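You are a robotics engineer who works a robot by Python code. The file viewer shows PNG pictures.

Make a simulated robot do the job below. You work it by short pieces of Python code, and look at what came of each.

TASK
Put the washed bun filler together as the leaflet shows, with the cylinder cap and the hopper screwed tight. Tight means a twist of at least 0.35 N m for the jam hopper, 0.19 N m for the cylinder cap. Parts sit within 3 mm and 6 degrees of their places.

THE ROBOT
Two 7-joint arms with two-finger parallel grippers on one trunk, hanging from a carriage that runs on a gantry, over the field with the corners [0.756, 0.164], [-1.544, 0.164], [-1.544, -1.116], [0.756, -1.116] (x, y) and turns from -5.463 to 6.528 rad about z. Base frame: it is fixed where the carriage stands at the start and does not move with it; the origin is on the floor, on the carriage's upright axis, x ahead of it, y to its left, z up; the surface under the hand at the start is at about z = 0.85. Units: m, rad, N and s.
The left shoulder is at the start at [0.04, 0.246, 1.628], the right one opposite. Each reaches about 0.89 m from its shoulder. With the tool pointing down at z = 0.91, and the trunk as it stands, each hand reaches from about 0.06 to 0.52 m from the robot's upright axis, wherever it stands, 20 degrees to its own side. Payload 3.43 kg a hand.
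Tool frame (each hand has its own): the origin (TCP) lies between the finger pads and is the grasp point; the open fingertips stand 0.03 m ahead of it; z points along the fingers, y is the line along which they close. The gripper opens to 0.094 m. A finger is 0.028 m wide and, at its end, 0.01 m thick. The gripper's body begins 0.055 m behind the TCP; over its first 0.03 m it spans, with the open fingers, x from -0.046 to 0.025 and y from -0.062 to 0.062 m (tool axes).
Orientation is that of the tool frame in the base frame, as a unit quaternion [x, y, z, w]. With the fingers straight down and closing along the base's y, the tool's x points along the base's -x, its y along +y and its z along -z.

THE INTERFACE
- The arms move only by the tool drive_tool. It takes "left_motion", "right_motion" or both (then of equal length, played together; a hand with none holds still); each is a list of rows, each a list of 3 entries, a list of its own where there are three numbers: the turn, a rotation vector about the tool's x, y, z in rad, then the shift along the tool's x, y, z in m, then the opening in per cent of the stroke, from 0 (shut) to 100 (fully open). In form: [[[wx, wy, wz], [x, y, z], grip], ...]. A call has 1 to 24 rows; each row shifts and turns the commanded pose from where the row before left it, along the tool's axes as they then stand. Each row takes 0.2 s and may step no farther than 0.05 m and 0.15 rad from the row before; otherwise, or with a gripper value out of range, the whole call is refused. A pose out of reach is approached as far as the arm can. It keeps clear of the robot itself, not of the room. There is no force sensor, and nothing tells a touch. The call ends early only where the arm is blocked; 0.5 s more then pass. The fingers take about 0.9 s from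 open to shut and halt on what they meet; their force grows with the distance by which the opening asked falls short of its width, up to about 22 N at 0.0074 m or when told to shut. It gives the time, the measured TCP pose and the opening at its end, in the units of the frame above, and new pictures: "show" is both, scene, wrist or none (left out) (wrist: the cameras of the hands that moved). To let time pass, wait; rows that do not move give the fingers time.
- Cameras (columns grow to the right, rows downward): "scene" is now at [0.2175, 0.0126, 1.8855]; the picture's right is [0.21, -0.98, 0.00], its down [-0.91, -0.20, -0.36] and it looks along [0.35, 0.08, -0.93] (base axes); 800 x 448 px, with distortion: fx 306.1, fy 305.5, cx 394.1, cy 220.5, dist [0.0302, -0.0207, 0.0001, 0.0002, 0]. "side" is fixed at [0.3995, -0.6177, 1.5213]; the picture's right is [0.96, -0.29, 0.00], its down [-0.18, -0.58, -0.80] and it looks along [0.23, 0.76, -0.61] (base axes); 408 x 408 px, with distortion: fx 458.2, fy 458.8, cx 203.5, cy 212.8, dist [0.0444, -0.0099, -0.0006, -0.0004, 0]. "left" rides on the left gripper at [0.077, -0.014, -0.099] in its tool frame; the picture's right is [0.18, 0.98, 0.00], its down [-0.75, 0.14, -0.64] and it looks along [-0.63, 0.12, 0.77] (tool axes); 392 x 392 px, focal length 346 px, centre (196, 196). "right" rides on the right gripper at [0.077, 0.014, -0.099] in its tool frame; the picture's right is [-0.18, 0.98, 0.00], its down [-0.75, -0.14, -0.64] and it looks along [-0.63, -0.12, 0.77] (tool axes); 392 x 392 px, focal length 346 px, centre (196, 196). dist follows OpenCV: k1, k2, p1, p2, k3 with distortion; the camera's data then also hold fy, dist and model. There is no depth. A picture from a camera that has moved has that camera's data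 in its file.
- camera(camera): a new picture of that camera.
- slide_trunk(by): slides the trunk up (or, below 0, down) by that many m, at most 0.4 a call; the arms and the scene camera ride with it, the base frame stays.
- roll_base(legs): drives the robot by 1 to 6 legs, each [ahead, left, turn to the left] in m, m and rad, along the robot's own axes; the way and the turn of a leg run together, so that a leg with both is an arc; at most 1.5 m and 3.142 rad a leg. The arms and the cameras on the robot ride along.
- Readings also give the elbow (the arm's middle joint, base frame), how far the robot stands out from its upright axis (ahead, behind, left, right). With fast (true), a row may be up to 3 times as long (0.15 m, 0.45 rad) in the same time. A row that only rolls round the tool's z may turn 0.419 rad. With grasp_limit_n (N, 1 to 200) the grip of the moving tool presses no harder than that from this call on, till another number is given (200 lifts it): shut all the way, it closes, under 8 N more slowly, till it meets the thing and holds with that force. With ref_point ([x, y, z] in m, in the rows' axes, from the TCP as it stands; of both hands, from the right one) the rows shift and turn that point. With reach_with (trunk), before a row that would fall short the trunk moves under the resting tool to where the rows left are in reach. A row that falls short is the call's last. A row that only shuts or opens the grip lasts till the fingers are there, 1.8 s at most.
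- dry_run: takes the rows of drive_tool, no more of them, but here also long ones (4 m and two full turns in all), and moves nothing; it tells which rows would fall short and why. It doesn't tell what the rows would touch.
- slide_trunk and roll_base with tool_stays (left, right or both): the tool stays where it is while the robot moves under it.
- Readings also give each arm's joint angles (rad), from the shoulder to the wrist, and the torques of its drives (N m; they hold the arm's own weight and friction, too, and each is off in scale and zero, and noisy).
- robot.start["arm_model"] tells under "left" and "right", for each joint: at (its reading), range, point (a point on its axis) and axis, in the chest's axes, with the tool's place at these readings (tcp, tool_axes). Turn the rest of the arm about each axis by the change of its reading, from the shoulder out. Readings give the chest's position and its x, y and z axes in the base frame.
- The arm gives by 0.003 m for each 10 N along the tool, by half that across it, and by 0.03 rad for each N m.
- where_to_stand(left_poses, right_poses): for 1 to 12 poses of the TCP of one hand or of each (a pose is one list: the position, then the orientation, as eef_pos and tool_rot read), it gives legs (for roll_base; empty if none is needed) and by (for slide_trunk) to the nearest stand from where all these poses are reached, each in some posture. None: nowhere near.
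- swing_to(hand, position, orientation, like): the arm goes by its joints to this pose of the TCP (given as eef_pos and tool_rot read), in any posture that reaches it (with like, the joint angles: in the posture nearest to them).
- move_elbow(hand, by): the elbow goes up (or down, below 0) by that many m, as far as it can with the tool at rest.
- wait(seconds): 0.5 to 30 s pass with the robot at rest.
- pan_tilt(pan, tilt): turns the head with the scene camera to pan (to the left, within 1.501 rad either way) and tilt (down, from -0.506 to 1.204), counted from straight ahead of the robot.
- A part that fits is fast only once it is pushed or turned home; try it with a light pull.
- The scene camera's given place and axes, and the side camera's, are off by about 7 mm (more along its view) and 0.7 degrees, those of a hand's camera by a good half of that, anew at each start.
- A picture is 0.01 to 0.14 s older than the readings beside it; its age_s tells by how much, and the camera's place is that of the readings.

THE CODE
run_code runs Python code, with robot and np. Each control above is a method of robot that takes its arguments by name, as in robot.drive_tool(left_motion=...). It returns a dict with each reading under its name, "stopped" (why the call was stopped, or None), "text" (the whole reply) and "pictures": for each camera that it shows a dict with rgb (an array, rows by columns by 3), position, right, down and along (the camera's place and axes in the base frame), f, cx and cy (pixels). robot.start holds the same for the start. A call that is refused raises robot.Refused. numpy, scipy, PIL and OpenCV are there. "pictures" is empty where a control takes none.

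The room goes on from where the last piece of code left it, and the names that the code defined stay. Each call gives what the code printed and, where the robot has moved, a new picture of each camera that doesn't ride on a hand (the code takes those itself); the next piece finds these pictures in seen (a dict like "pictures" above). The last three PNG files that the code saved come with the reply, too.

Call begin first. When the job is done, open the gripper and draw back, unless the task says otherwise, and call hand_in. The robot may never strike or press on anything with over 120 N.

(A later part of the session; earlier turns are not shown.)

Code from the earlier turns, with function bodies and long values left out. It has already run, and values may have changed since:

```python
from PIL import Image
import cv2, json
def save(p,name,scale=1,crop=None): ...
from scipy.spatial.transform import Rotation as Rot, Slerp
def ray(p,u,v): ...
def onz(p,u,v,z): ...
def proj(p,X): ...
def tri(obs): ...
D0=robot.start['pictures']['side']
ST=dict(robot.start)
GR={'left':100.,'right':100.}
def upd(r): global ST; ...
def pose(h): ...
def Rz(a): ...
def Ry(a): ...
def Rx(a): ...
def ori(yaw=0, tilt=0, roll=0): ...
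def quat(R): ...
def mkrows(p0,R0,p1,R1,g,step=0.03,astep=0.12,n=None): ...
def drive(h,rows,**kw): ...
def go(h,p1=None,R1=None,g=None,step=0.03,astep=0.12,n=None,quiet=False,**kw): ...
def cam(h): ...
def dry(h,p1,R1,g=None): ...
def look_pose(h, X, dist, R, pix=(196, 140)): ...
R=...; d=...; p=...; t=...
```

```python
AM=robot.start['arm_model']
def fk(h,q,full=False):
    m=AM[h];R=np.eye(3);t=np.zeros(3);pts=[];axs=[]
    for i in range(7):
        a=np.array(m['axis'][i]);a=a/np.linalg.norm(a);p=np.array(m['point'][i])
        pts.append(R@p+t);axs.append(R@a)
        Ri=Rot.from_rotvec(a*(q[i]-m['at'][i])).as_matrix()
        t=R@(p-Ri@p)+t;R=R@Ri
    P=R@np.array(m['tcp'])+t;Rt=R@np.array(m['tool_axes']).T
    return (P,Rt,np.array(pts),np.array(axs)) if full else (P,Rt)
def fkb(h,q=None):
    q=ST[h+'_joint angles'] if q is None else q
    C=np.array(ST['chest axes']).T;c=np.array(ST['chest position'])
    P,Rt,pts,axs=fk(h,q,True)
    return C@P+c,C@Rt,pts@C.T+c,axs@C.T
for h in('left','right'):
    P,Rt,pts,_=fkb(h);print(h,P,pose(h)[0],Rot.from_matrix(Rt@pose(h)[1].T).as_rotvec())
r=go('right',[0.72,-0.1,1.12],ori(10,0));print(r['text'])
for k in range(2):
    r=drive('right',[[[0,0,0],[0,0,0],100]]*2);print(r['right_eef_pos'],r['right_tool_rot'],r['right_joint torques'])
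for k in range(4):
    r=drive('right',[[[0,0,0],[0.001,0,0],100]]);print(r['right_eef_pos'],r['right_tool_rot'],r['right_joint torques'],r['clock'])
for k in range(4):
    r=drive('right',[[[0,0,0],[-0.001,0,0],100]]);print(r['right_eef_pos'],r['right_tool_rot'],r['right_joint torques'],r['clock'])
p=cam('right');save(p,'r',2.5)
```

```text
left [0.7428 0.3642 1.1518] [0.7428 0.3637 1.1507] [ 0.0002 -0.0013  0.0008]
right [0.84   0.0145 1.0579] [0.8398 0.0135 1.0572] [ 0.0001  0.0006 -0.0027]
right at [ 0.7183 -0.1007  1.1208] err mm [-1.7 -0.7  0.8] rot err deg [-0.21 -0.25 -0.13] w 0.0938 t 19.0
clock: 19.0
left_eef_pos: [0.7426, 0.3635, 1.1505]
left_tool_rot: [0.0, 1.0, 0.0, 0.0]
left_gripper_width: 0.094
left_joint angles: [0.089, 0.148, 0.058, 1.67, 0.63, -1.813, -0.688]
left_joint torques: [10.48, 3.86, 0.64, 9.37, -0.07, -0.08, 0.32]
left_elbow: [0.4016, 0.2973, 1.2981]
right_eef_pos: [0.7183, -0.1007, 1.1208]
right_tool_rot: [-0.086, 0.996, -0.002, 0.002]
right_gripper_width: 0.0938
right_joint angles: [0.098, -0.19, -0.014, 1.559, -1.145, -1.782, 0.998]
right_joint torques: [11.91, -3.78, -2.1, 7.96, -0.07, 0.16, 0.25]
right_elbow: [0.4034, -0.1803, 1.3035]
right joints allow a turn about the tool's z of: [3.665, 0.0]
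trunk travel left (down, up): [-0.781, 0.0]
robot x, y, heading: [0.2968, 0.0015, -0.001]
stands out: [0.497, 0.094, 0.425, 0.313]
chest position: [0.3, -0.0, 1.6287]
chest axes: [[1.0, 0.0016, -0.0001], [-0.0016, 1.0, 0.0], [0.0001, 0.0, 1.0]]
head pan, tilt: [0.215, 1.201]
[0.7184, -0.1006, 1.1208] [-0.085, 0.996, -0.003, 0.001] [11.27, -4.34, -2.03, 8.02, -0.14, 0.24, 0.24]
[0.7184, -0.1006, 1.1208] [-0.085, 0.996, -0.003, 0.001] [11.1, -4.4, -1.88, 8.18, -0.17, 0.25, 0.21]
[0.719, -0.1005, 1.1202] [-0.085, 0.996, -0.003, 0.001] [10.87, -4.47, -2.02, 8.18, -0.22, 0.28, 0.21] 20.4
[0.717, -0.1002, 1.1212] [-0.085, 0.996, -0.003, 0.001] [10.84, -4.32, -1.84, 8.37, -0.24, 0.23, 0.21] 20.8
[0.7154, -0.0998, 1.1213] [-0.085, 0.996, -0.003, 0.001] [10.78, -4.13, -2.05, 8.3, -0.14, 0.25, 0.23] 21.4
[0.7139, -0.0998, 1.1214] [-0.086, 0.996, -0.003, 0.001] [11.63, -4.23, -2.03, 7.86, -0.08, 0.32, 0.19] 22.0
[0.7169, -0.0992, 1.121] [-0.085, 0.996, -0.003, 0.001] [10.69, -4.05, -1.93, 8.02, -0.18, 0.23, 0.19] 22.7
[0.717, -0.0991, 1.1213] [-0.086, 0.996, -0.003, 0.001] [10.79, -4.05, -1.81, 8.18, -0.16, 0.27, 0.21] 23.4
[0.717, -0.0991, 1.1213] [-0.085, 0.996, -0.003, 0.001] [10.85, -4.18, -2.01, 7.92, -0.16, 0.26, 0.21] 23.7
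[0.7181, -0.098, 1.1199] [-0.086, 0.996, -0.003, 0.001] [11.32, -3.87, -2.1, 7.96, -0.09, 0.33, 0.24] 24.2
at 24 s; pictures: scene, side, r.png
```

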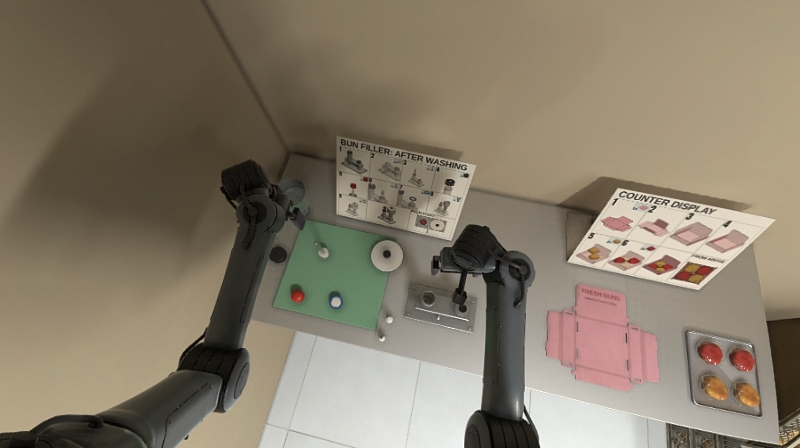

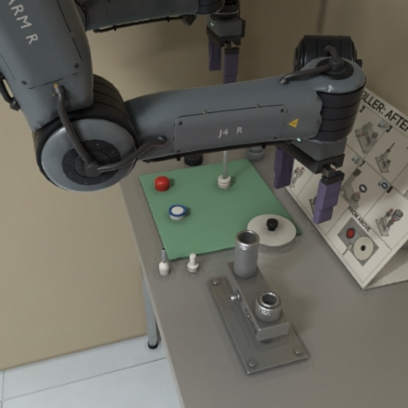

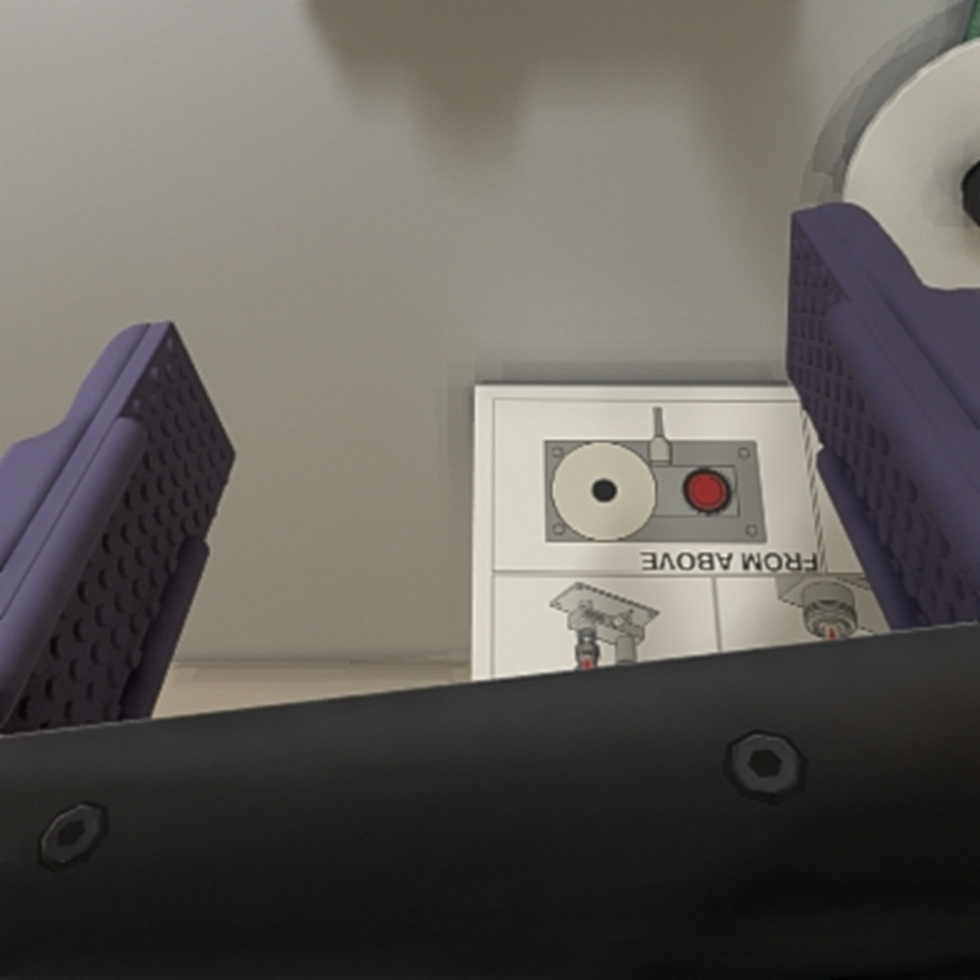

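```python
def skew(v): return np.array([[0,-v[2],v[1]],[v[2],0,-v[0]],[-v[1],v[0],0]])
def rv(v): return Rot.from_rotvec(v).as_matrix()
def lg(R): return Rot.from_matrix(R).as_rotvec()
RM=np.diag([0.0008**2]*3+[0.003**2]*3)
CMD={}
def reset(h):
    p,R=pose(h);CMD[h]=[p,R,RM.copy()]
def prop(h,rows):
    p,R,P=CMD[h]
    for w,d,g in rows:
        dd=R@np.array(d);F=np.eye(6);F[:3,3:]=-skew(dd)
        p=p+dd;R=R@rv(w)
        P=F@P@F.T+np.diag([(0.001**2)*np.linalg.norm(dd)+1e-10]*3+[(0.002**2)*(np.linalg.norm(dd)+0.3*np.linalg.norm(w))+1e-9]*3)
    CMD[h]=[p,R,P]
def innov(h):
    p,R,P=CMD[h];pm,Rm=pose(h);return np.r_[pm-p,lg(Rm@R.T)]
def kupd(h):
    p,R,P=CMD[h];y=innov(h);K=P@np.linalg.inv(P+RM);dx=K@y
    CMD[h]=[p+dx[:3],rv(dx[3:])@R,(np.eye(6)-K)@P]
LOG=[]
def drive(h,rows,free=True,quiet=True,**kw):
    r=None
    for i in range(0,len(rows),24):
        rr=rows[i:i+24]
        r=upd(robot.drive_tool(**{h+'_motion':rr},**kw));GR[h]=rr[-1][2]
        bad=r['stopped'] or 'out of reach' in r['text']
        if bad:
            print('!!!',h,r['stopped'],[l for l in r['text'].split('\n') if 'reach' in l or 'block' in l or 'stop' in l]);reset(h);r['bad']=True;r['inn']=np.zeros(6);return r
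        prop(h,rr);y=innov(h);r['inn']=y;r['bad']=False
        LOG.append((h,CMD[h][0].copy(),y,ST[h+'_joint angles'],ST[h+'_joint torques'],free))
        if free: kupd(h)
    if not quiet: print(h,'cmd',CMD[h][0],'meas-cmd mm',np.round(r['inn'][:3]*1000,1),'deg',np.round(np.degrees(r['inn'][3:]),2),'w',ST[h+'_gripper_width'],'q',ST[h+'_joint angles'],'t',ST['clock'])
    return r
def go(h,p1=None,R1=None,g=None,step=0.03,astep=0.12,n=None,quiet=False,free=True,check=True,**kw):
    p0,R0,_=CMD[h]
    p1=p0 if p1 is None else np.array(p1,float); R1=R0 if R1 is None else R1
    g=GR[h] if g is None else g
    rows=mkrows(p0,R0,p1,R1,g,step,astep,n)
    if check and (np.linalg.norm(p1-p0)>0.015 or np.linalg.norm(lg(R0.T@R1))>0.1):
        d=robot.dry_run(**{h+'_motion':rows if len(rows)<=24 else mkrows(p0,R0,p1,R1,g,n=24)})['text']
        if 'every row' not in d: raise RuntimeError(d)
    return drive(h,rows,free=free,quiet=quiet,**kw)
reset('left');reset('right')
V={}
def shot(h,name=None):
    p=dict(cam(h));p['hand']=h;p['meas']=pose(h);p['cmd']=(CMD[h][0].copy(),CMD[h][1].copy());p['q']=list(ST[h+'_joint angles']);p['w']=ST[h+'_gripper_width']
    if name: V[name]=p
    return p
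R=ori(10,10)
go('right',look_pose('right',[0.63,-0.11,0.93],0.28,R,(196,120)),R)
p=shot('right','r0');save(p,'r',2.5)
```

```text
right cmd [ 0.5543 -0.1132  1.0699] meas-cmd mm [ 0.2 -0.5  2.1] deg [0.02 0.33 0.02] w 0.0938 q [-0.11, 0.532, -0.764, 1.965, -0.742, -1.3, 1.447] t 25.9
at 26 s; pictures: scene, side, r.png
```

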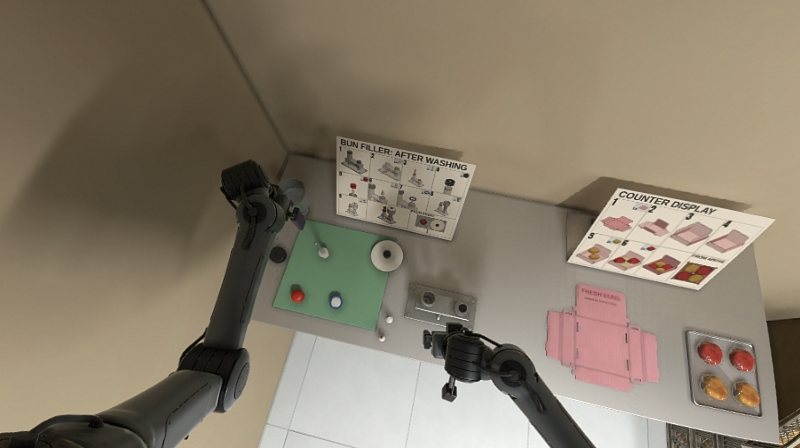

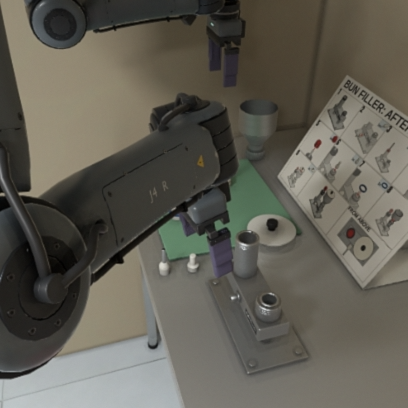

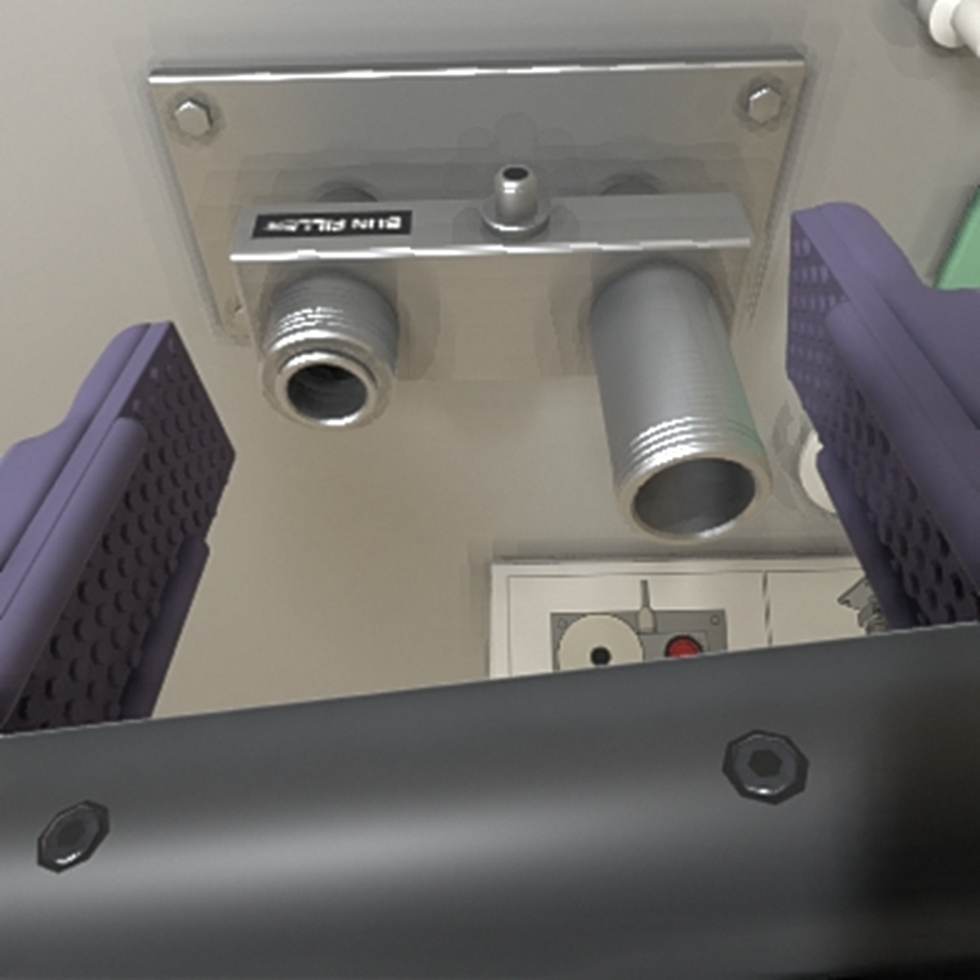

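```python
def tile(ps,name,scale=1.5,cols=3,crop=(0,0,392,300)):
    ims=[np.array(Image.fromarray(p['rgb'] if isinstance(p,dict) else p).crop(crop).resize((int((crop[2]-crop[0])*scale),int((crop[3]-crop[1])*scale)),Image.LANCZOS)) for p in ps]
    while len(ims)%cols: ims.append(np.zeros_like(ims[0]))
    Image.fromarray(np.vstack([np.hstack(ims[i:i+cols]) for i in range(0,len(ims),cols)])).save(name+'.png')
names=[]
for i,(yaw,tilt,dist) in enumerate([(-30,0,0.27),(10,-10,0.26),(55,0,0.27),(100,5,0.28),(140,-5,0.27),(185,0,0.28)]):
    R=ori(yaw,tilt);t=look_pose('right',[0.64,-0.11,0.95],dist,R,(196,115))
    try:
        go('right',t,R);shot('right','r%d'%(i+1));names.append('r%d'%(i+1))
    except RuntimeError as e: print(i,t,e)
tile([V[n] for n in names],'a')
```

```text
right cmd [ 0.6079 -0.0814  1.0918] meas-cmd mm [ 0.1 -0.5 -1.1] deg [0.06 0.22 0.34] w 0.0938 q [-0.206, 0.002, -0.311, 1.826, -0.771, -1.655, 1.597] t 27.5
right cmd [ 0.6255 -0.1048  1.088 ] meas-cmd mm [ 2.2 -1.   0.6] deg [0.09 0.03 0.25] w 0.0938 q [-0.122, -0.202, -0.044, 1.677, -0.942, -1.852, 0.805] t 29.1
right cmd [ 0.6089 -0.1395  1.0921] meas-cmd mm [ 1.1 -0.4 -0.3] deg [-0.05  0.1   0.18] w 0.0938 q [-0.223, -0.117, 0.005, 1.836, -1.229, -1.689, 0.234] t 31.0
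right cmd [ 0.6407 -0.1705  1.0964] meas-cmd mm [-0.3 -0.6 -0.2] deg [ 0.04  0.06 -0.09] w 0.0938 q [-0.251, -0.129, 0.026, 1.878, -0.461, -1.649, -1.339] t 34.7
right cmd [ 0.6566 -0.1359  1.0953] meas-cmd mm [-1.7 -0.3 -0.1] deg [-0.34 -0.24 -0.03] w 0.0938 q [-0.138, 0.093, -0.272, 1.812, -0.677, -1.613, -1.482] t 36.4
right cmd [ 0.6871 -0.1157  1.1007] meas-cmd mm [-0.5 -0.1 -1.7] deg [-0.   -0.   -0.07] w 0.0938 q [-0.014, -0.115, -0.068, 1.648, -1.042, -1.705, -2.121] t 38.2
at 38 s; pictures: scene, side, a.png
```

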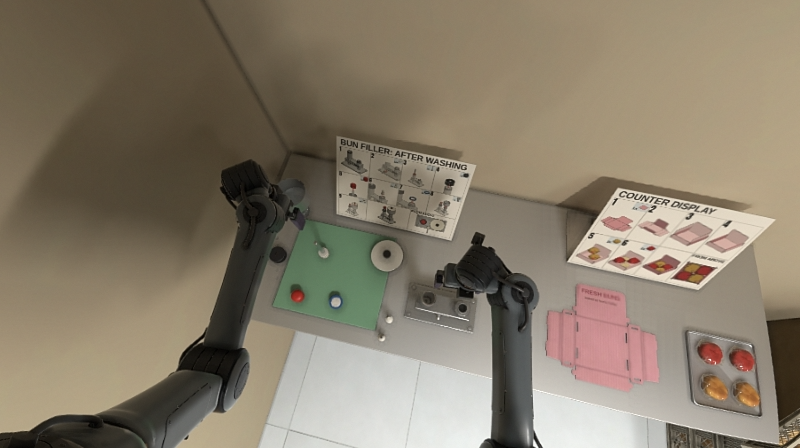

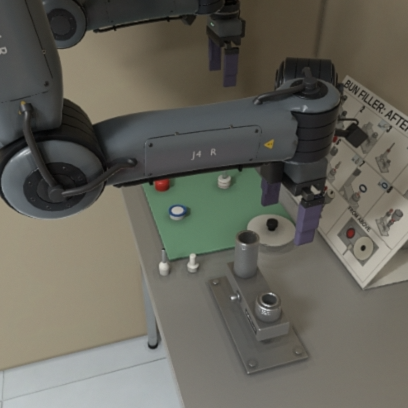

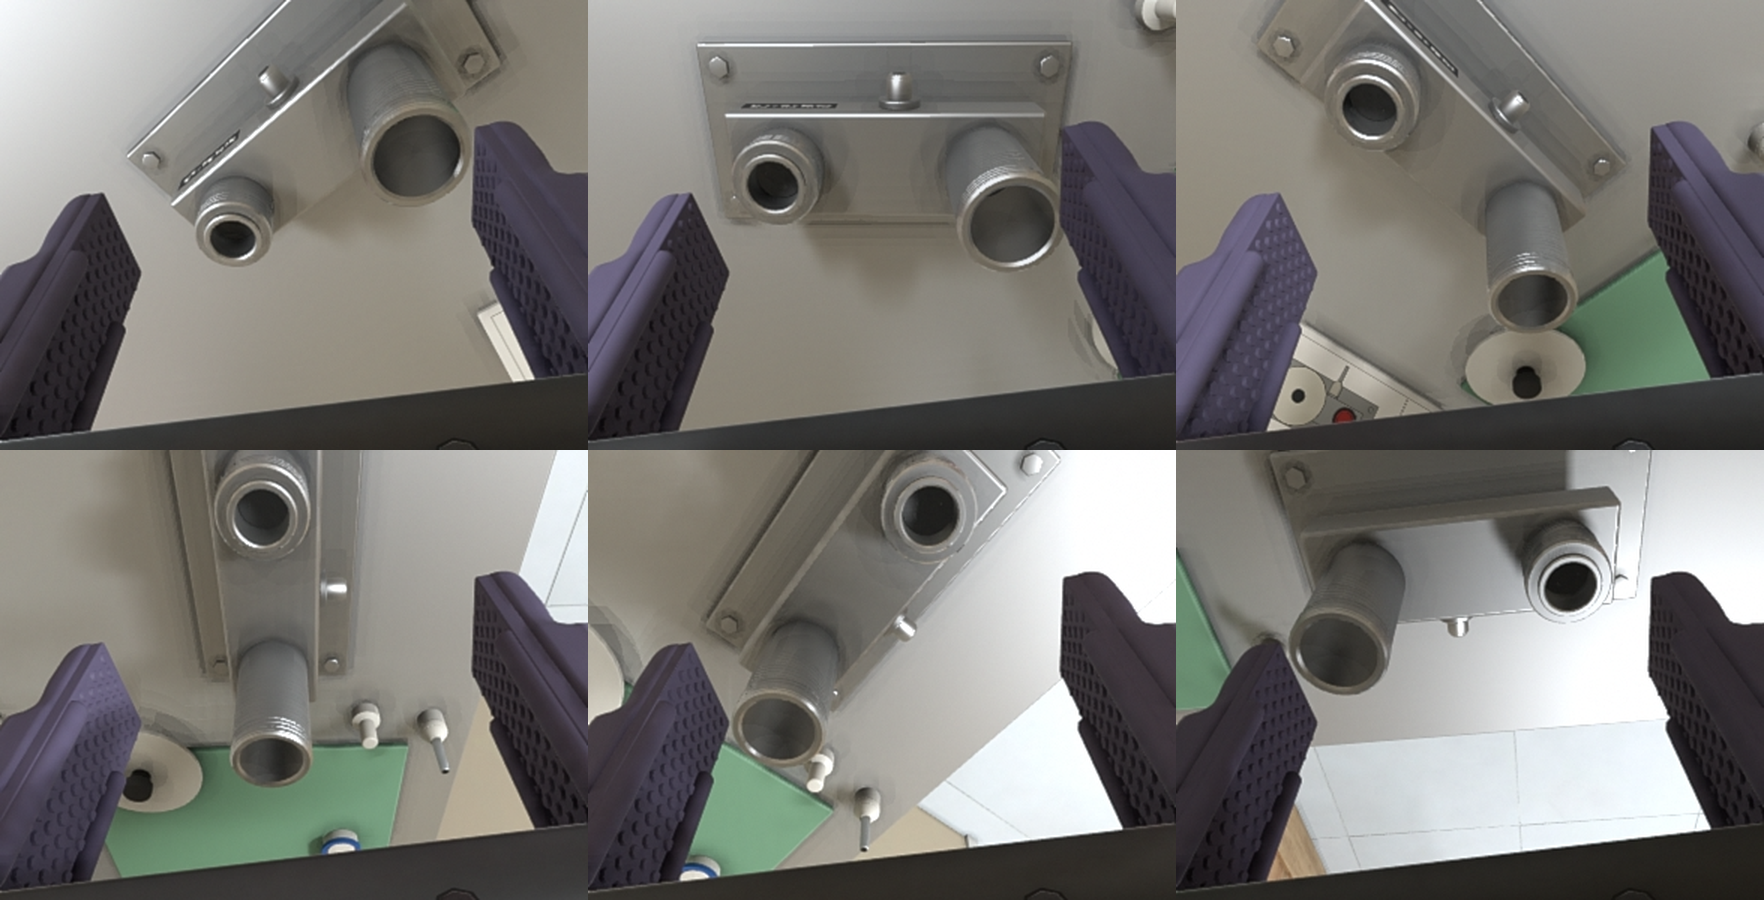

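```python
from scipy.optimize import least_squares
from scipy.ndimage import map_coordinates, gaussian_filter
def camR(p): 
    M=np.stack([p['right'],p['down'],p['along']],1);U,_,Vt=np.linalg.svd(M);return U@Vt
Rs=Rot.from_matrix([V[n]['meas'][1].T@camR(V[n]) for n in V]).mean().as_matrix()
ts=np.mean([V[n]['meas'][1].T@(V[n]['position']-V[n]['meas'][0]) for n in V],0)
print(Rs,ts)
Mi=np.diag([1.,-1,1]);Mx=np.diag([-1.,1,1])
NOM={'right':(ts,Rs),'left':(Mi@ts,Mi@Rs@Mx)}
print(NOM['left'])
CAL={h:np.zeros(7) for h in NOM}   # dt, drot, dlog f
def toolpose(v):
    # blend of filtered command and reading
    pc,Rc=v['cmd'];pm,Rm=v['meas']
    k=v.get('k',0.3)
    return pc+k*(pm-pc),rv(k*lg(Rm@Rc.T))@Rc
def cp(v,cal=None,dv=None):
    h=v['hand'];cal=CAL[h] if cal is None else cal
    if '_tp' not in v: v['_tp']=toolpose(v)
    p,R=v['_tp'];dv=v.get('dv',np.zeros(6)) if dv is None else dv
    p=p+dv[:3];R=rv(dv[3:])@R
    t,Rc=NOM[h];Rc=R@rv(cal[3:6])@Rc
    return dict(position=p+R@(t+cal[:3]),right=Rc[:,0],down=Rc[:,1],along=Rc[:,2],f=346.4*(1+cal[6]),cx=196.,cy=196.)
def rays(c,uv):
    uv=np.atleast_2d(uv);d=np.outer((uv[:,0]-c['cx'])/c['f'],c['right'])+np.outer((uv[:,1]-c['cy'])/c['f'],c['down'])+c['along']
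    return d
def circ(C,r,n=72,ax=(0,0,1),a0=0,a1=360):
    ax=np.array(ax,float);ax/=np.linalg.norm(ax)
    e1=np.array([1.,0,0]) if abs(ax[0])<0.9 else np.array([0,1.,0]);e1=e1-ax*(e1@ax);e1/=np.linalg.norm(e1);e2=np.cross(ax,e1)
    a=np.radians(np.linspace(a0,a1,n,endpoint=False));return np.array(C)+r*(np.outer(np.cos(a),e1)+np.outer(np.sin(a),e2))
def gray(v): return v['rgb'].astype(float).mean(2)
def edges(img,pts,nrm,w=3,pol=1,thr=4):
    s=np.arange(-w-1,w+1.01,0.25);out=[]
    for p,n in zip(pts,nrm):
        q=p[None]+s[:,None]*n[None]-0.5
        if q.min()<0 or q[:,0].max()>img.shape[1]-1 or q[:,1].max()>img.shape[0]-1: continue
        I=map_coordinates(img,[q[:,1],q[:,0]],order=3,mode='nearest',prefilter=False)
        g=(I[4:]-I[:-4]);g=g*pol if pol else np.abs(g);ss=s[2:-2]
        i=np.argmax(g)
        if i==0 or i==len(g)-1 or g[i]<thr: continue
        d=0.5*(g[i-1]-g[i+1])/(g[i-1]-2*g[i]+g[i+1]-1e-9)
        out.append(p+n*(ss[i]+0.25*d))
    return np.array(out).reshape(-1,2)
def curve_n(P):
    T=np.roll(P,-1,0)-np.roll(P,1,0);N=np.stack([T[:,1],-T[:,0]],1);N/=np.linalg.norm(N,axis=1)[:,None]
    if np.mean(np.sum(N*(P-P.mean(0)),1))<0:N=-N
    return N
def circ_edges(v,C,r,w=3,pol=1,img=None,shift=None,ax=(0,0,1),thr=4):
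    P=proj(cp(v),circ(C,r,ax=ax))
    if shift is not None: P=P+(np.array(shift)-P.mean(0))
    return edges(gray(v) if img is None else img,P,curve_n(P),w,pol,thr)
def circ_res(c,uv,C,r):
    d=rays(c,uv);s=(C[2]-c['position'][2])/d[:,2];X=c['position']+d*s[:,None]
    return (np.hypot(X[:,0]-C[0],X[:,1]-C[1])-r)*c['f']/s
def draw(v,curves=(),pts=(),scale=3,crop=None,c=None):
    crop=crop or (0,0,392,300);crop=tuple(int(x) for x in crop)
    im=np.array(Image.fromarray(v['rgb']).crop(crop).resize((int((crop[2]-crop[0])*scale),int((crop[3]-crop[1])*scale)),Image.BICUBIC))
    c=c or (cp(v) if 'hand' in v else v);cols=[(255,0,0),(0,255,0),(0,120,255),(255,200,0),(255,0,255)]
    for i,X in enumerate(curves):
        P=(np.atleast_2d(proj(c,X))-crop[:2])*scale-0.5
        for q in P:
            if np.abs(q).max()<5000: cv2.circle(im,(int(q[0]*16),int(q[1]*16)),14,cols[i%5],-1,cv2.LINE_AA,4)
    for P in pts:
        for q in (np.atleast_2d(P)-crop[:2])*scale-0.5: cv2.circle(im,(int(q[0]*16),int(q[1]*16)),14,(255,255,0),-1,cv2.LINE_AA,4)
    return im
def grid(ims,name,cols=3):
    ims=list(ims);H=max(i.shape[0] for i in ims);W=max(i.shape[1] for i in ims)
    ims=[np.pad(i,((0,H-i.shape[0]),(0,W-i.shape[1]),(0,0))) for i in ims]
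    cols=min(cols,len(ims))
    while len(ims)%cols: ims.append(np.zeros_like(ims[0]))
    Image.fromarray(np.vstack([np.hstack(ims[i:i+cols]) for i in range(0,len(ims),cols)])).save(name+'.png')
PT={'r0':{k:np.array(v)/2.5 for k,v in dict(sock=(326,393),cyl=(694,496),bNR=(192,118),bNL=(763,105)).items()}}
for n,d in dict(r1=dict(sock=(232,237),cyl=(415,155),bNR=(151,160),bNL=(475,62)),r2=dict(sock=(185,185),cyl=(422,224),bNR=(130,67),bNL=(461,65)),r3=dict(sock=(193,109),cyl=(357,298),bNR=(108,45),bNL=(425,165)),r4=dict(sock=(262,66),cyl=(272,310),bNL=(332,214),bFL=(218,215)),r5=dict(sock=(341,63),cyl=(191,280),bNR=(444,14),bFL=(141,175)),r6=dict(sock=(395,135),cyl=(162,202),bFL=(120,27))).items():
    PT[n]={k:(np.array(v)+0.5)/1.5 for k,v in d.items()}
PX={}
CE={}  # view -> circle name -> edge points
CC={}  # circle name -> [x,y,z,r]
def ba(views,usept=None,verbose=True,sp=0.0005,sr=0.0025):
    pn=sorted({k for n in views for k in PT.get(n,{}) if (usept is None or usept(k))})
    pn=[k for k in pn if sum(k in PT.get(n,{}) for n in views)>1]
    for k in pn:
        if k not in PX: PX[k]=tri([(cp(V[n]),*PT[n][k]) for n in views if k in PT.get(n,{})])[0]
    cn=sorted({k for n in views for k in CE.get(n,{})})
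    hs=sorted({V[n]['hand'] for n in views})
    x0=np.concatenate([CAL[h] for h in hs]+[V[n].get('dv',np.zeros(6)) for n in views]+[PX[k] for k in pn]+[CC[k] for k in cn])
    def un(x):
        i=0;cal={};dv={};P={};C={}
        for h in hs: cal[h]=x[i:i+7];i+=7
        for n in views: dv[n]=x[i:i+6];i+=6
        for k in pn: P[k]=x[i:i+3];i+=3
        for k in cn: C[k]=x[i:i+4];i+=4
        return cal,dv,P,C
    def f(x,split=False):
        cal,dv,P,C=un(x);r=[];pr=[]
        for h in hs: pr.append(cal[h]/np.array([.004]*3+[.008]*3+[.003]))
        for n in views:
            pr.append(dv[n]/np.array([sp]*3+[sr]*3));c=cp(V[n],cal[V[n]['hand']],dv[n])
            for k,uv in PT.get(n,{}).items():
                if k in P: r.append((proj(c,P[k])-uv)/0.7)
            for k,uv in CE.get(n,{}).items():
                if len(uv): r.append(circ_res(c,uv,C[k][:3],C[k][3])/0.7)
        r=np.concatenate(r);r=np.sign(r)*np.sqrt(2*(np.sqrt(1+r*r)-1))
        if split: return r,np.concatenate(pr)
        return np.r_[r,np.concatenate(pr)]
    s=least_squares(f,x0,x_scale=0.001,max_nfev=30);cal,dv,P,C=un(s.x)
    sd=un(np.sqrt(np.diag(np.linalg.inv(s.jac.T@s.jac))))
    CAL.update(cal);PX.update(P);CC.update(C)
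    for n in views: V[n]['dv']=dv[n]
    if verbose:
        r,pr=f(s.x,True);print('rms px',r.std()*.7,'prior',pr.std())
        for h in hs: print(h,cal[h],'sd',sd[0][h])
        for k in pn: print(k,P[k],'sd',sd[2][k])
        for k in cn: print(k,C[k],'sd',sd[3][k])
RV=['r%d'%i for i in range(7)]
ba(RV)
CC['cyl']=np.r_[PX['cyl'],0.0155];CC['sock']=np.r_[PX['sock'],0.011]
for it in range(2):
    for n in RV: CE[n]={k:circ_edges(V[n],CC[k][:3],CC[k][3],w=3 if it==0 else 2) for k in('cyl','sock')}
    ba(RV,usept=lambda k:k[0]=='b',verbose=it==1)
ims=[]
for n in RV:
    for k in('cyl','sock'):
        u=proj(cp(V[n]),CC[k][:3]);ims.append(draw(V[n],[circ(CC[k][:3],CC[k][3],36)],[CE[n][k]],3.5,(u[0]-45,u[1]-45,u[0]+45,u[1]+45)))
grid(ims,'a',5)
```

```text
[[-0.185  -0.7532 -0.6312]
 [ 0.9827 -0.1422 -0.1184]
 [-0.0005 -0.6422  0.7665]] [ 0.0779  0.0147 -0.1001]
(array([ 0.0779, -0.0147, -0.1001]), array([[ 0.185 , -0.7532, -0.6312],
       [ 0.9827,  0.1422,  0.1184],
       [ 0.0005, -0.6422,  0.7665]]))
rms px 2.7014104724718 prior 0.4267189657462261
right [-0.0045  0.0006 -0.0007  0.0027  0.0002  0.0022  0.0011] sd [0.002  0.0011 0.0036 0.0029 0.0045 0.007  0.003 ]
bFL [ 0.695  -0.0126  0.8624] sd [0.0013 0.0021 0.0044]
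bNL [ 0.6087 -0.0111  0.8595] sd [0.001  0.0017 0.0034]
bNR [ 0.6084 -0.2103  0.861 ] sd [0.001  0.0016 0.0034]
cyl [ 0.6512 -0.0542  1.001 ] sd [0.0006 0.0009 0.0024]
sock [ 0.6516 -0.1622  0.9533] sd [0.0005 0.0008 0.0024]
rms px 0.7864296192425265 prior 0.6896890276968333
right [-0.0063 -0.      0.001   0.0021  0.0062 -0.001   0.0023] sd [0.0016 0.0008 0.0034 0.0018 0.0024 0.0062 0.0028]
bFL [ 0.6945 -0.0111  0.8571] sd [0.0011 0.0019 0.0037]
bNL [ 0.6083 -0.0117  0.8578] sd [0.001  0.0015 0.0029]
bNR [ 0.6087 -0.2102  0.8588] sd [0.0009 0.0014 0.0026]
cyl [ 0.6513 -0.0546  1.0002  0.0168] sd [0.0004 0.0007 0.002  0.0002]
sock [ 0.6513 -0.1615  0.9532  0.0124] sd [0.0004 0.0007 0.0019 0.0002]
at 38 s; pictures: a.png
```

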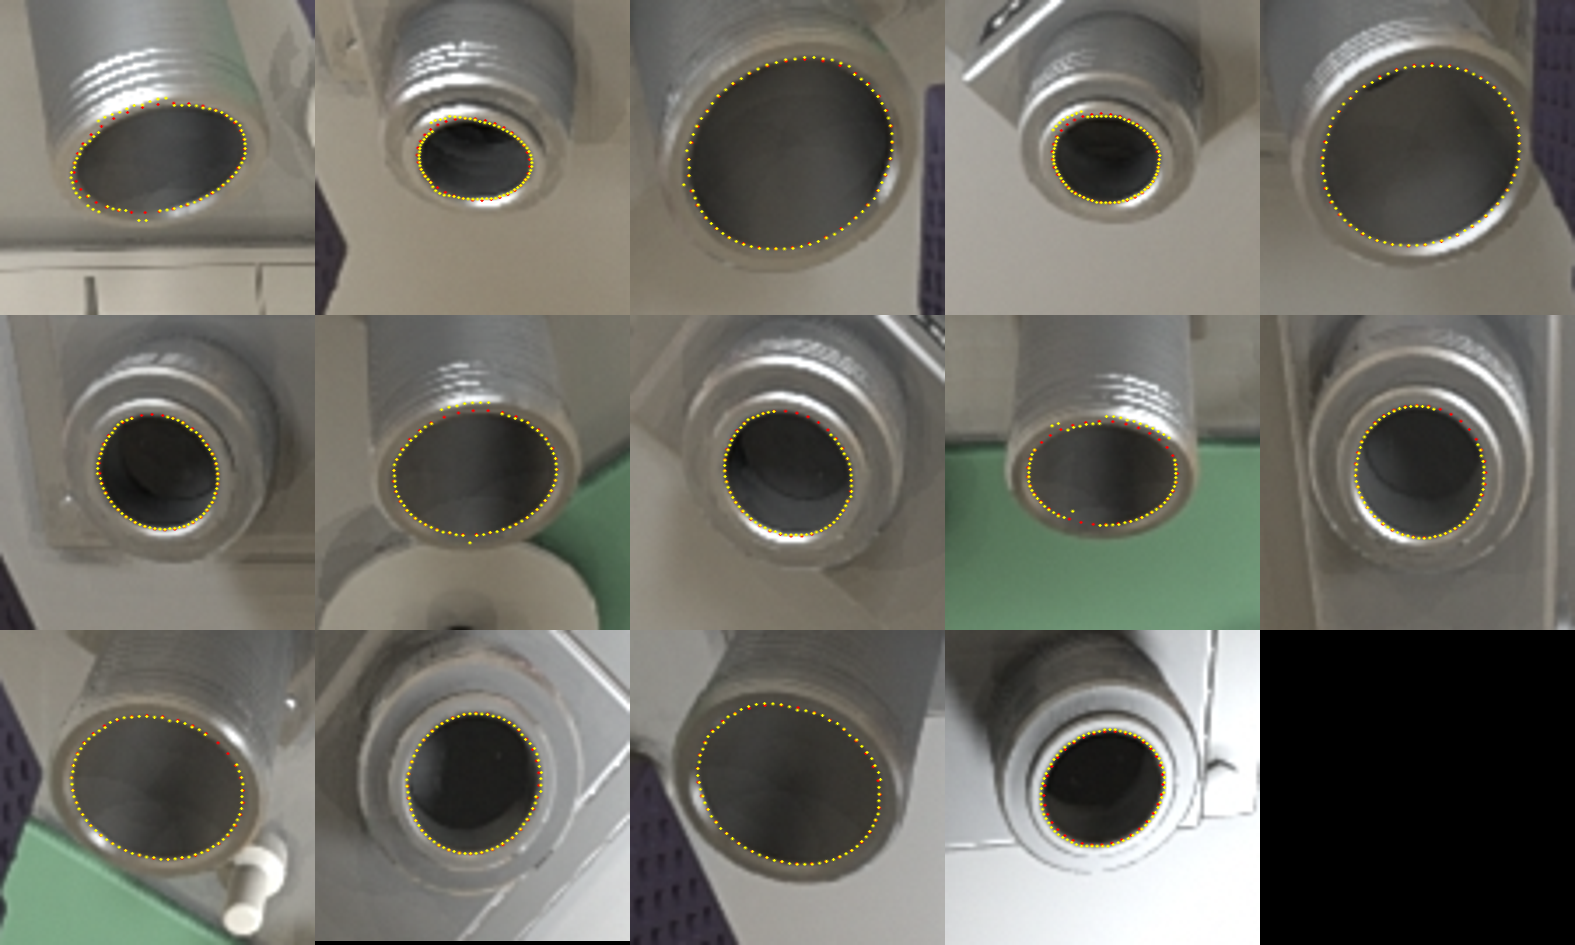

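```python
for n in RV:
    print(n,{k:np.round(proj(cp(V[n]),PX[k])-uv,1).tolist() for k,uv in PT[n].items() if k[0]=='b'},V[n]['dv'])
def lookat(h,X,dist,R,pix=(196,115),name=None,**kw):
    t=look_pose(h,X,dist,R,pix);go(h,t,R,**kw);return shot(h,name)
go('right',[0.62,-0.11,1.10],ori(100,0))
go('right',[0.5,-0.08,1.08],ori(20,15))
R=ori(15,35);print(look_pose('right',[0.55,0.045,0.88],0.24,R,(196,115)))
p=lookat('right',[0.55,0.045,0.88],0.24,R,name='r7');save(p['rgb'][::-1,::-1],'a',3,(0,92,392,392))
R=ori(10,45);print(look_pose('right',[0.61,-0.11,0.93],0.25,R,(196,115)))
p=lookat('right',[0.61,-0.11,0.93],0.25,R,name='r8');save(p['rgb'][::-1,::-1],'b',3,(0,92,392,392))
```

```text
r0 {'bNR': [0.4, 0.5], 'bNL': [-0.1, -0.1]} [ 0.0001 -0.0002 -0.0001 -0.0017  0.001  -0.0006]
r1 {'bNR': [-0.2, 0.4], 'bNL': [-53.3, -86.2]} [ 0.0005  0.0002  0.0001 -0.0018  0.0018  0.0023]
r2 {'bNR': [0.2, 0.2], 'bNL': [-0.4, 1.0]} [-0.0002 -0.0001 -0.0007  0.0025 -0.0027  0.0017]
r3 {'bNR': [58.8, -82.7], 'bNL': [0.1, 1.3]} [-0.      0.0002  0.0004  0.0002  0.0004  0.0001]
r4 {'bNL': [-0.5, 0.1], 'bFL': [1.7, 1.1]} [-0.0001 -0.0005  0.0007 -0.0005  0.0029 -0.0028]
r5 {'bNR': [-0.1, -0.4], 'bFL': [-0.1, -0.7]} [-0.0001 -0.0003 -0.0006 -0.0006  0.0001 -0.0002]
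r6 {'bFL': [0.1, -0.2]} [-0.0002  0.0007  0.0002  0.0017 -0.0015 -0.0008]
right cmd [ 0.62   -0.1099  1.1002] meas-cmd mm [0.  0.2 1. ] deg [-0.07 -0.09 -0.18] w 0.0938 q [-0.236, 0.04, -0.311, 1.887, -0.435, -1.656, -0.997] t 41.3
right cmd [ 0.4998 -0.08    1.0802] meas-cmd mm [-0.7 -0.   0.6] deg [ 0.05 -0.05 -0.01] w 0.0938 q [-0.319, 0.485, -1.031, 2.054, 0.667, -1.215, 0.094] t 44.1
[0.4615 0.0279 0.9579]
right cmd [0.4614 0.0278 0.9581] meas-cmd mm [-0.3 -0.3  0.2] deg [ 0.13  0.05 -0.14] w 0.0938 q [-0.305, 0.143, -1.237, 1.339, 0.833, -0.48, 0.29] t 45.9
[ 0.499  -0.1223  0.9943]
right cmd [ 0.4986 -0.1219  0.9942] meas-cmd mm [-1.1  1.1 -0.3] deg [-0.05  0.15  0.29] w 0.0938 q [-0.344, 0.524, -1.183, 1.63, 0.852, -0.358, 0.435] t 47.6
at 48 s; pictures: scene, side, a.png, b.png
```

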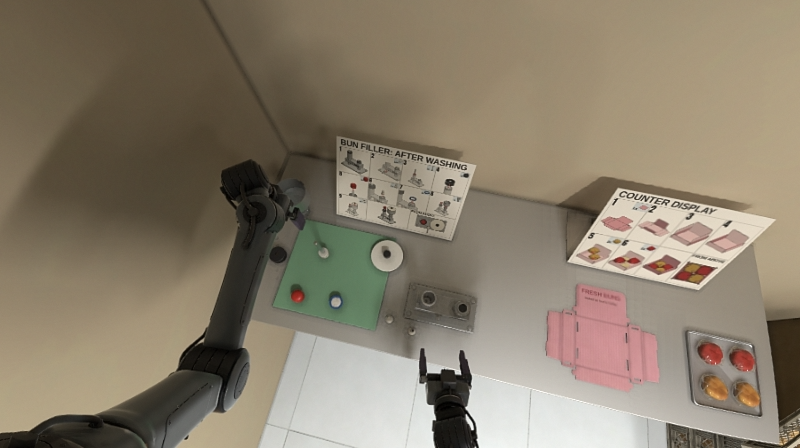

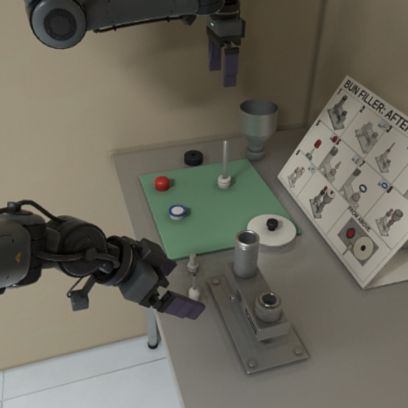

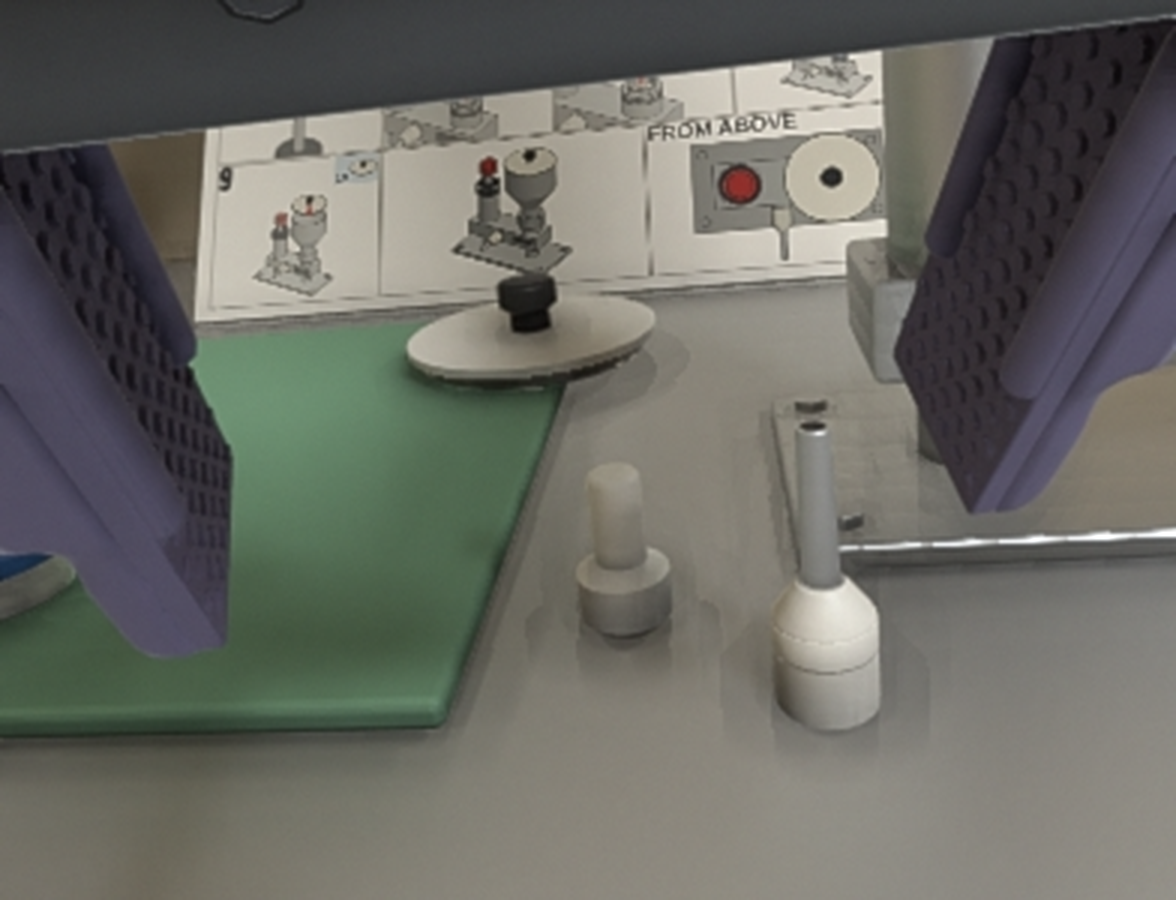

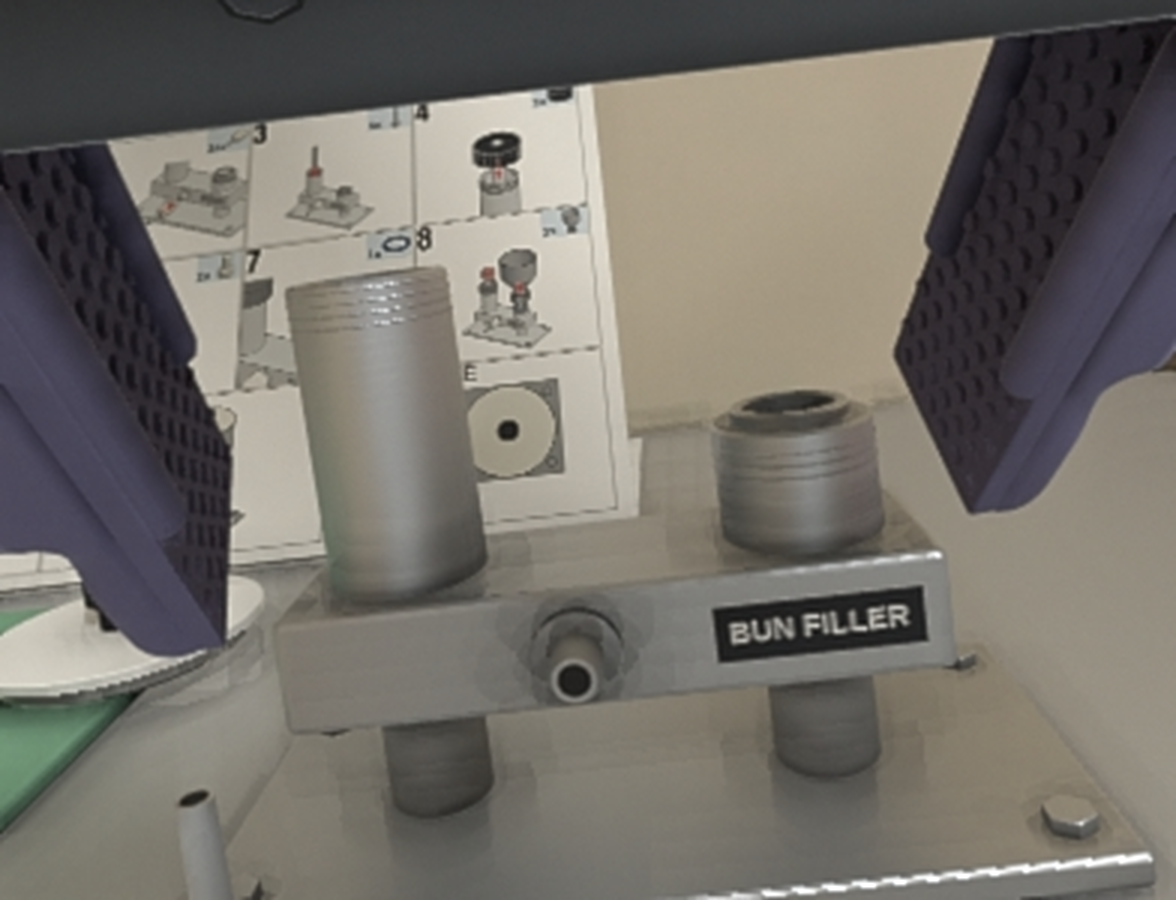

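```python
PT['r1']['bFL']=PT['r1'].pop('bNL');PT['r3']['bFR']=PT['r3'].pop('bNR')
fl=lambda X,Y: np.array([392-(X+.5)/3,300-(Y+.5)/3])
PT['r8']=dict(spout=fl(573,680),bNR=fl(1070,812),lTL=fl(714,607),lTR=fl(922,586),lBR=fl(928,640),lBL=fl(719,663),dot=fl(508,430),ntip=fl(194,798))
PT['r7']=dict(dot=fl(831,177),bFL=fl(811,404),bNL=fl(851,520),ntip=fl(813,427))
PT['r0'].update({k:(np.array(v)+.5)/2.5 for k,v in dict(spout=(516,174),lBR=(256,214),lBL=(412,209),lTL=(411,234),lTR=(252,239),dot=(601,656)).items()})
PT['r3']['dot']=(np.array([1298-1176,381])+.5)/1.5
RV=['r%d'%i for i in range(9)]
CE['r8']={'sock':circ_edges(V['r8'],CC['sock'][:3],CC['sock'][3],w=2,shift=fl(790,402))}
nb=lambda k:k not in('cyl','sock')
ba(RV,usept=nb)
for n in RV:
    print(n,{k:np.round(proj(cp(V[n]),PX[k])-uv,1).tolist() for k,uv in PT[n].items() if k in PX and nb(k)},V[n]['dv'])
print('old nozzle tip',onz(cp(V['r4']),445/1.5,(770-450)/1.5,PX['ntip'][2]))
```

```text
rms px 0.5031772233978512 prior 0.7292817558645115
right [-0.009  -0.0002  0.0064  0.0012  0.0061  0.0029  0.0026] sd [0.0009 0.0006 0.0018 0.0016 0.0019 0.0036 0.0026]
bFL [ 0.6936 -0.0135  0.8588] sd [0.0007 0.0006 0.0012]
bNL [ 0.6087 -0.0142  0.8593] sd [0.0007 0.0007 0.0012]
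bNR [ 0.6087 -0.2078  0.8607] sd [0.0006 0.0007 0.0011]
dot [ 0.9096 -0.0484  0.8996] sd [0.0028 0.0012 0.0016]
lBL [ 0.6228 -0.1336  0.898 ] sd [0.0011 0.0005 0.0012]
lBR [ 0.6232 -0.1837  0.8978] sd [0.0011 0.0007 0.0012]
lTL [ 0.6232 -0.1338  0.9118] sd [0.001  0.0005 0.0012]
lTR [ 0.624  -0.1835  0.9109] sd [0.0011 0.0007 0.0012]
ntip [ 0.6091 -0.0071  0.8858] sd [0.002  0.0006 0.0014]
spout [ 0.6076 -0.1001  0.905 ] sd [0.001  0.0005 0.0011]
cyl [ 0.6511 -0.0561  0.9992  0.0164] sd [0.0003 0.0004 0.0011 0.0001]
sock [ 0.6508 -0.1605  0.9534  0.0121] sd [0.0003 0.0004 0.001  0.0001]
r0 {'bNR': [0.5, -0.1], 'bNL': [-0.4, -1.4], 'spout': [0.3, -0.0], 'lBR': [0.5, -0.0], 'lBL': [-0.0, 0.0], 'lTL': [-0.4, 0.0], 'lTR': [0.0, -0.0], 'dot': [-0.2, -0.1]} [ 0.0005 -0.0003  0.0003 -0.003   0.0005 -0.0005]
r1 {'bNR': [-0.3, -0.1], 'bFL': [-0.4, -0.1]} [ 0.0003  0.0001 -0.0001 -0.0031  0.0011  0.0012]
r2 {'bNR': [0.4, -0.1], 'bNL': [-0.6, 0.1]} [-0.0002 -0.0003 -0.0005  0.0016 -0.0017  0.0019]
r3 {'bNL': [0.4, 0.3], 'dot': [0.4, 9.2]} [-0.0001 -0.0002  0.0003  0.0004 -0.0008  0.0011]
r4 {'bNL': [-0.1, -0.4], 'bFL': [1.6, 1.1]} [-0.     -0.0004  0.0006 -0.0012  0.0029 -0.0024]
r5 {'bNR': [-0.1, -0.2], 'bFL': [-0.1, -0.7]} [-0.0001 -0.0003 -0.0005 -0.0004 -0.     -0.0001]
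r6 {'bFL': [-0.1, -0.3]} [-0.0003  0.0006  0.0001  0.0021 -0.0015 -0.0007]
r7 {'dot': [-0.6, -0.2], 'bFL': [0.1, 0.1], 'bNL': [1.9, 0.6], 'ntip': [-0.0, -0.2]} [ 0.0001  0.0003  0.0002  0.0008 -0.0006  0.0003]
r8 {'spout': [-0.3, 0.0], 'bNR': [-0.4, 0.2], 'lTL': [0.4, -0.1], 'lTR': [-0.0, 0.0], 'lBR': [-0.4, 0.1], 'lBL': [0.0, -0.0], 'dot': [-0.2, -0.3], 'ntip': [0.1, 0.2]} [-0.0002  0.0005 -0.0003  0.0031  0.002   0.0018]
old nozzle tip [0.5113 0.0797 0.8858]
at 48 s; pictures: none, as the robot has not moved
```

```python
PT['r3']['dot']=(np.array([1298-1176,395])+.5)/1.5
PT['r7'].pop('ntip');PT['r8'].pop('ntip')
ba(RV,usept=nb,verbose=False);print(CAL['right'])
print('r7 base',onz(cp(V['r7']),*fl(828,703),0.85),'valve',onz(cp(V['r7']),*fl(626,615),0.85))
for z in(0.91,0.92):
  print(z,'r4',onz(cp(V['r4']),445/1.5,(770-450)/1.5,z),'r5',onz(cp(V['r5']),(865-588)/1.5,(848-450)/1.5,z),'r7',onz(cp(V['r7']),*fl(813,427),z),'r8',onz(cp(V['r8']),*fl(194,798),z))
a=cam('side');upd(robot.wait(seconds=2));b=cam('side');s=cam('scene');p=shot('right')
grid([draw(D0,[],[],4,(130,220,260,350)),draw(a,[],[],4,(130,220,260,350)),draw(b,[],[],4,(130,220,260,350)),draw(s,[],[],4,(350,270,480,400)),draw(p,[],[],1.7)],'a',3)
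```

```text
[-0.0089 -0.0003  0.0062  0.0009  0.0061  0.0023  0.0026]
r7 base [ 0.5446 -0.002   0.85  ] valve [0.5811 0.0439 0.85  ]
0.91 r4 [0.5215 0.0531 0.91  ] r5 [0.5219 0.052  0.91  ] r7 [ 0.5529 -0.0026  0.91  ] r8 [ 0.5652 -0.0304  0.91  ]
0.92 r4 [0.5258 0.0421 0.92  ] r5 [0.528  0.0437 0.92  ] r7 [ 0.5293 -0.0007  0.92  ] r8 [ 0.5472 -0.0399  0.92  ]
at 50 s; pictures: scene, side, a.png
```

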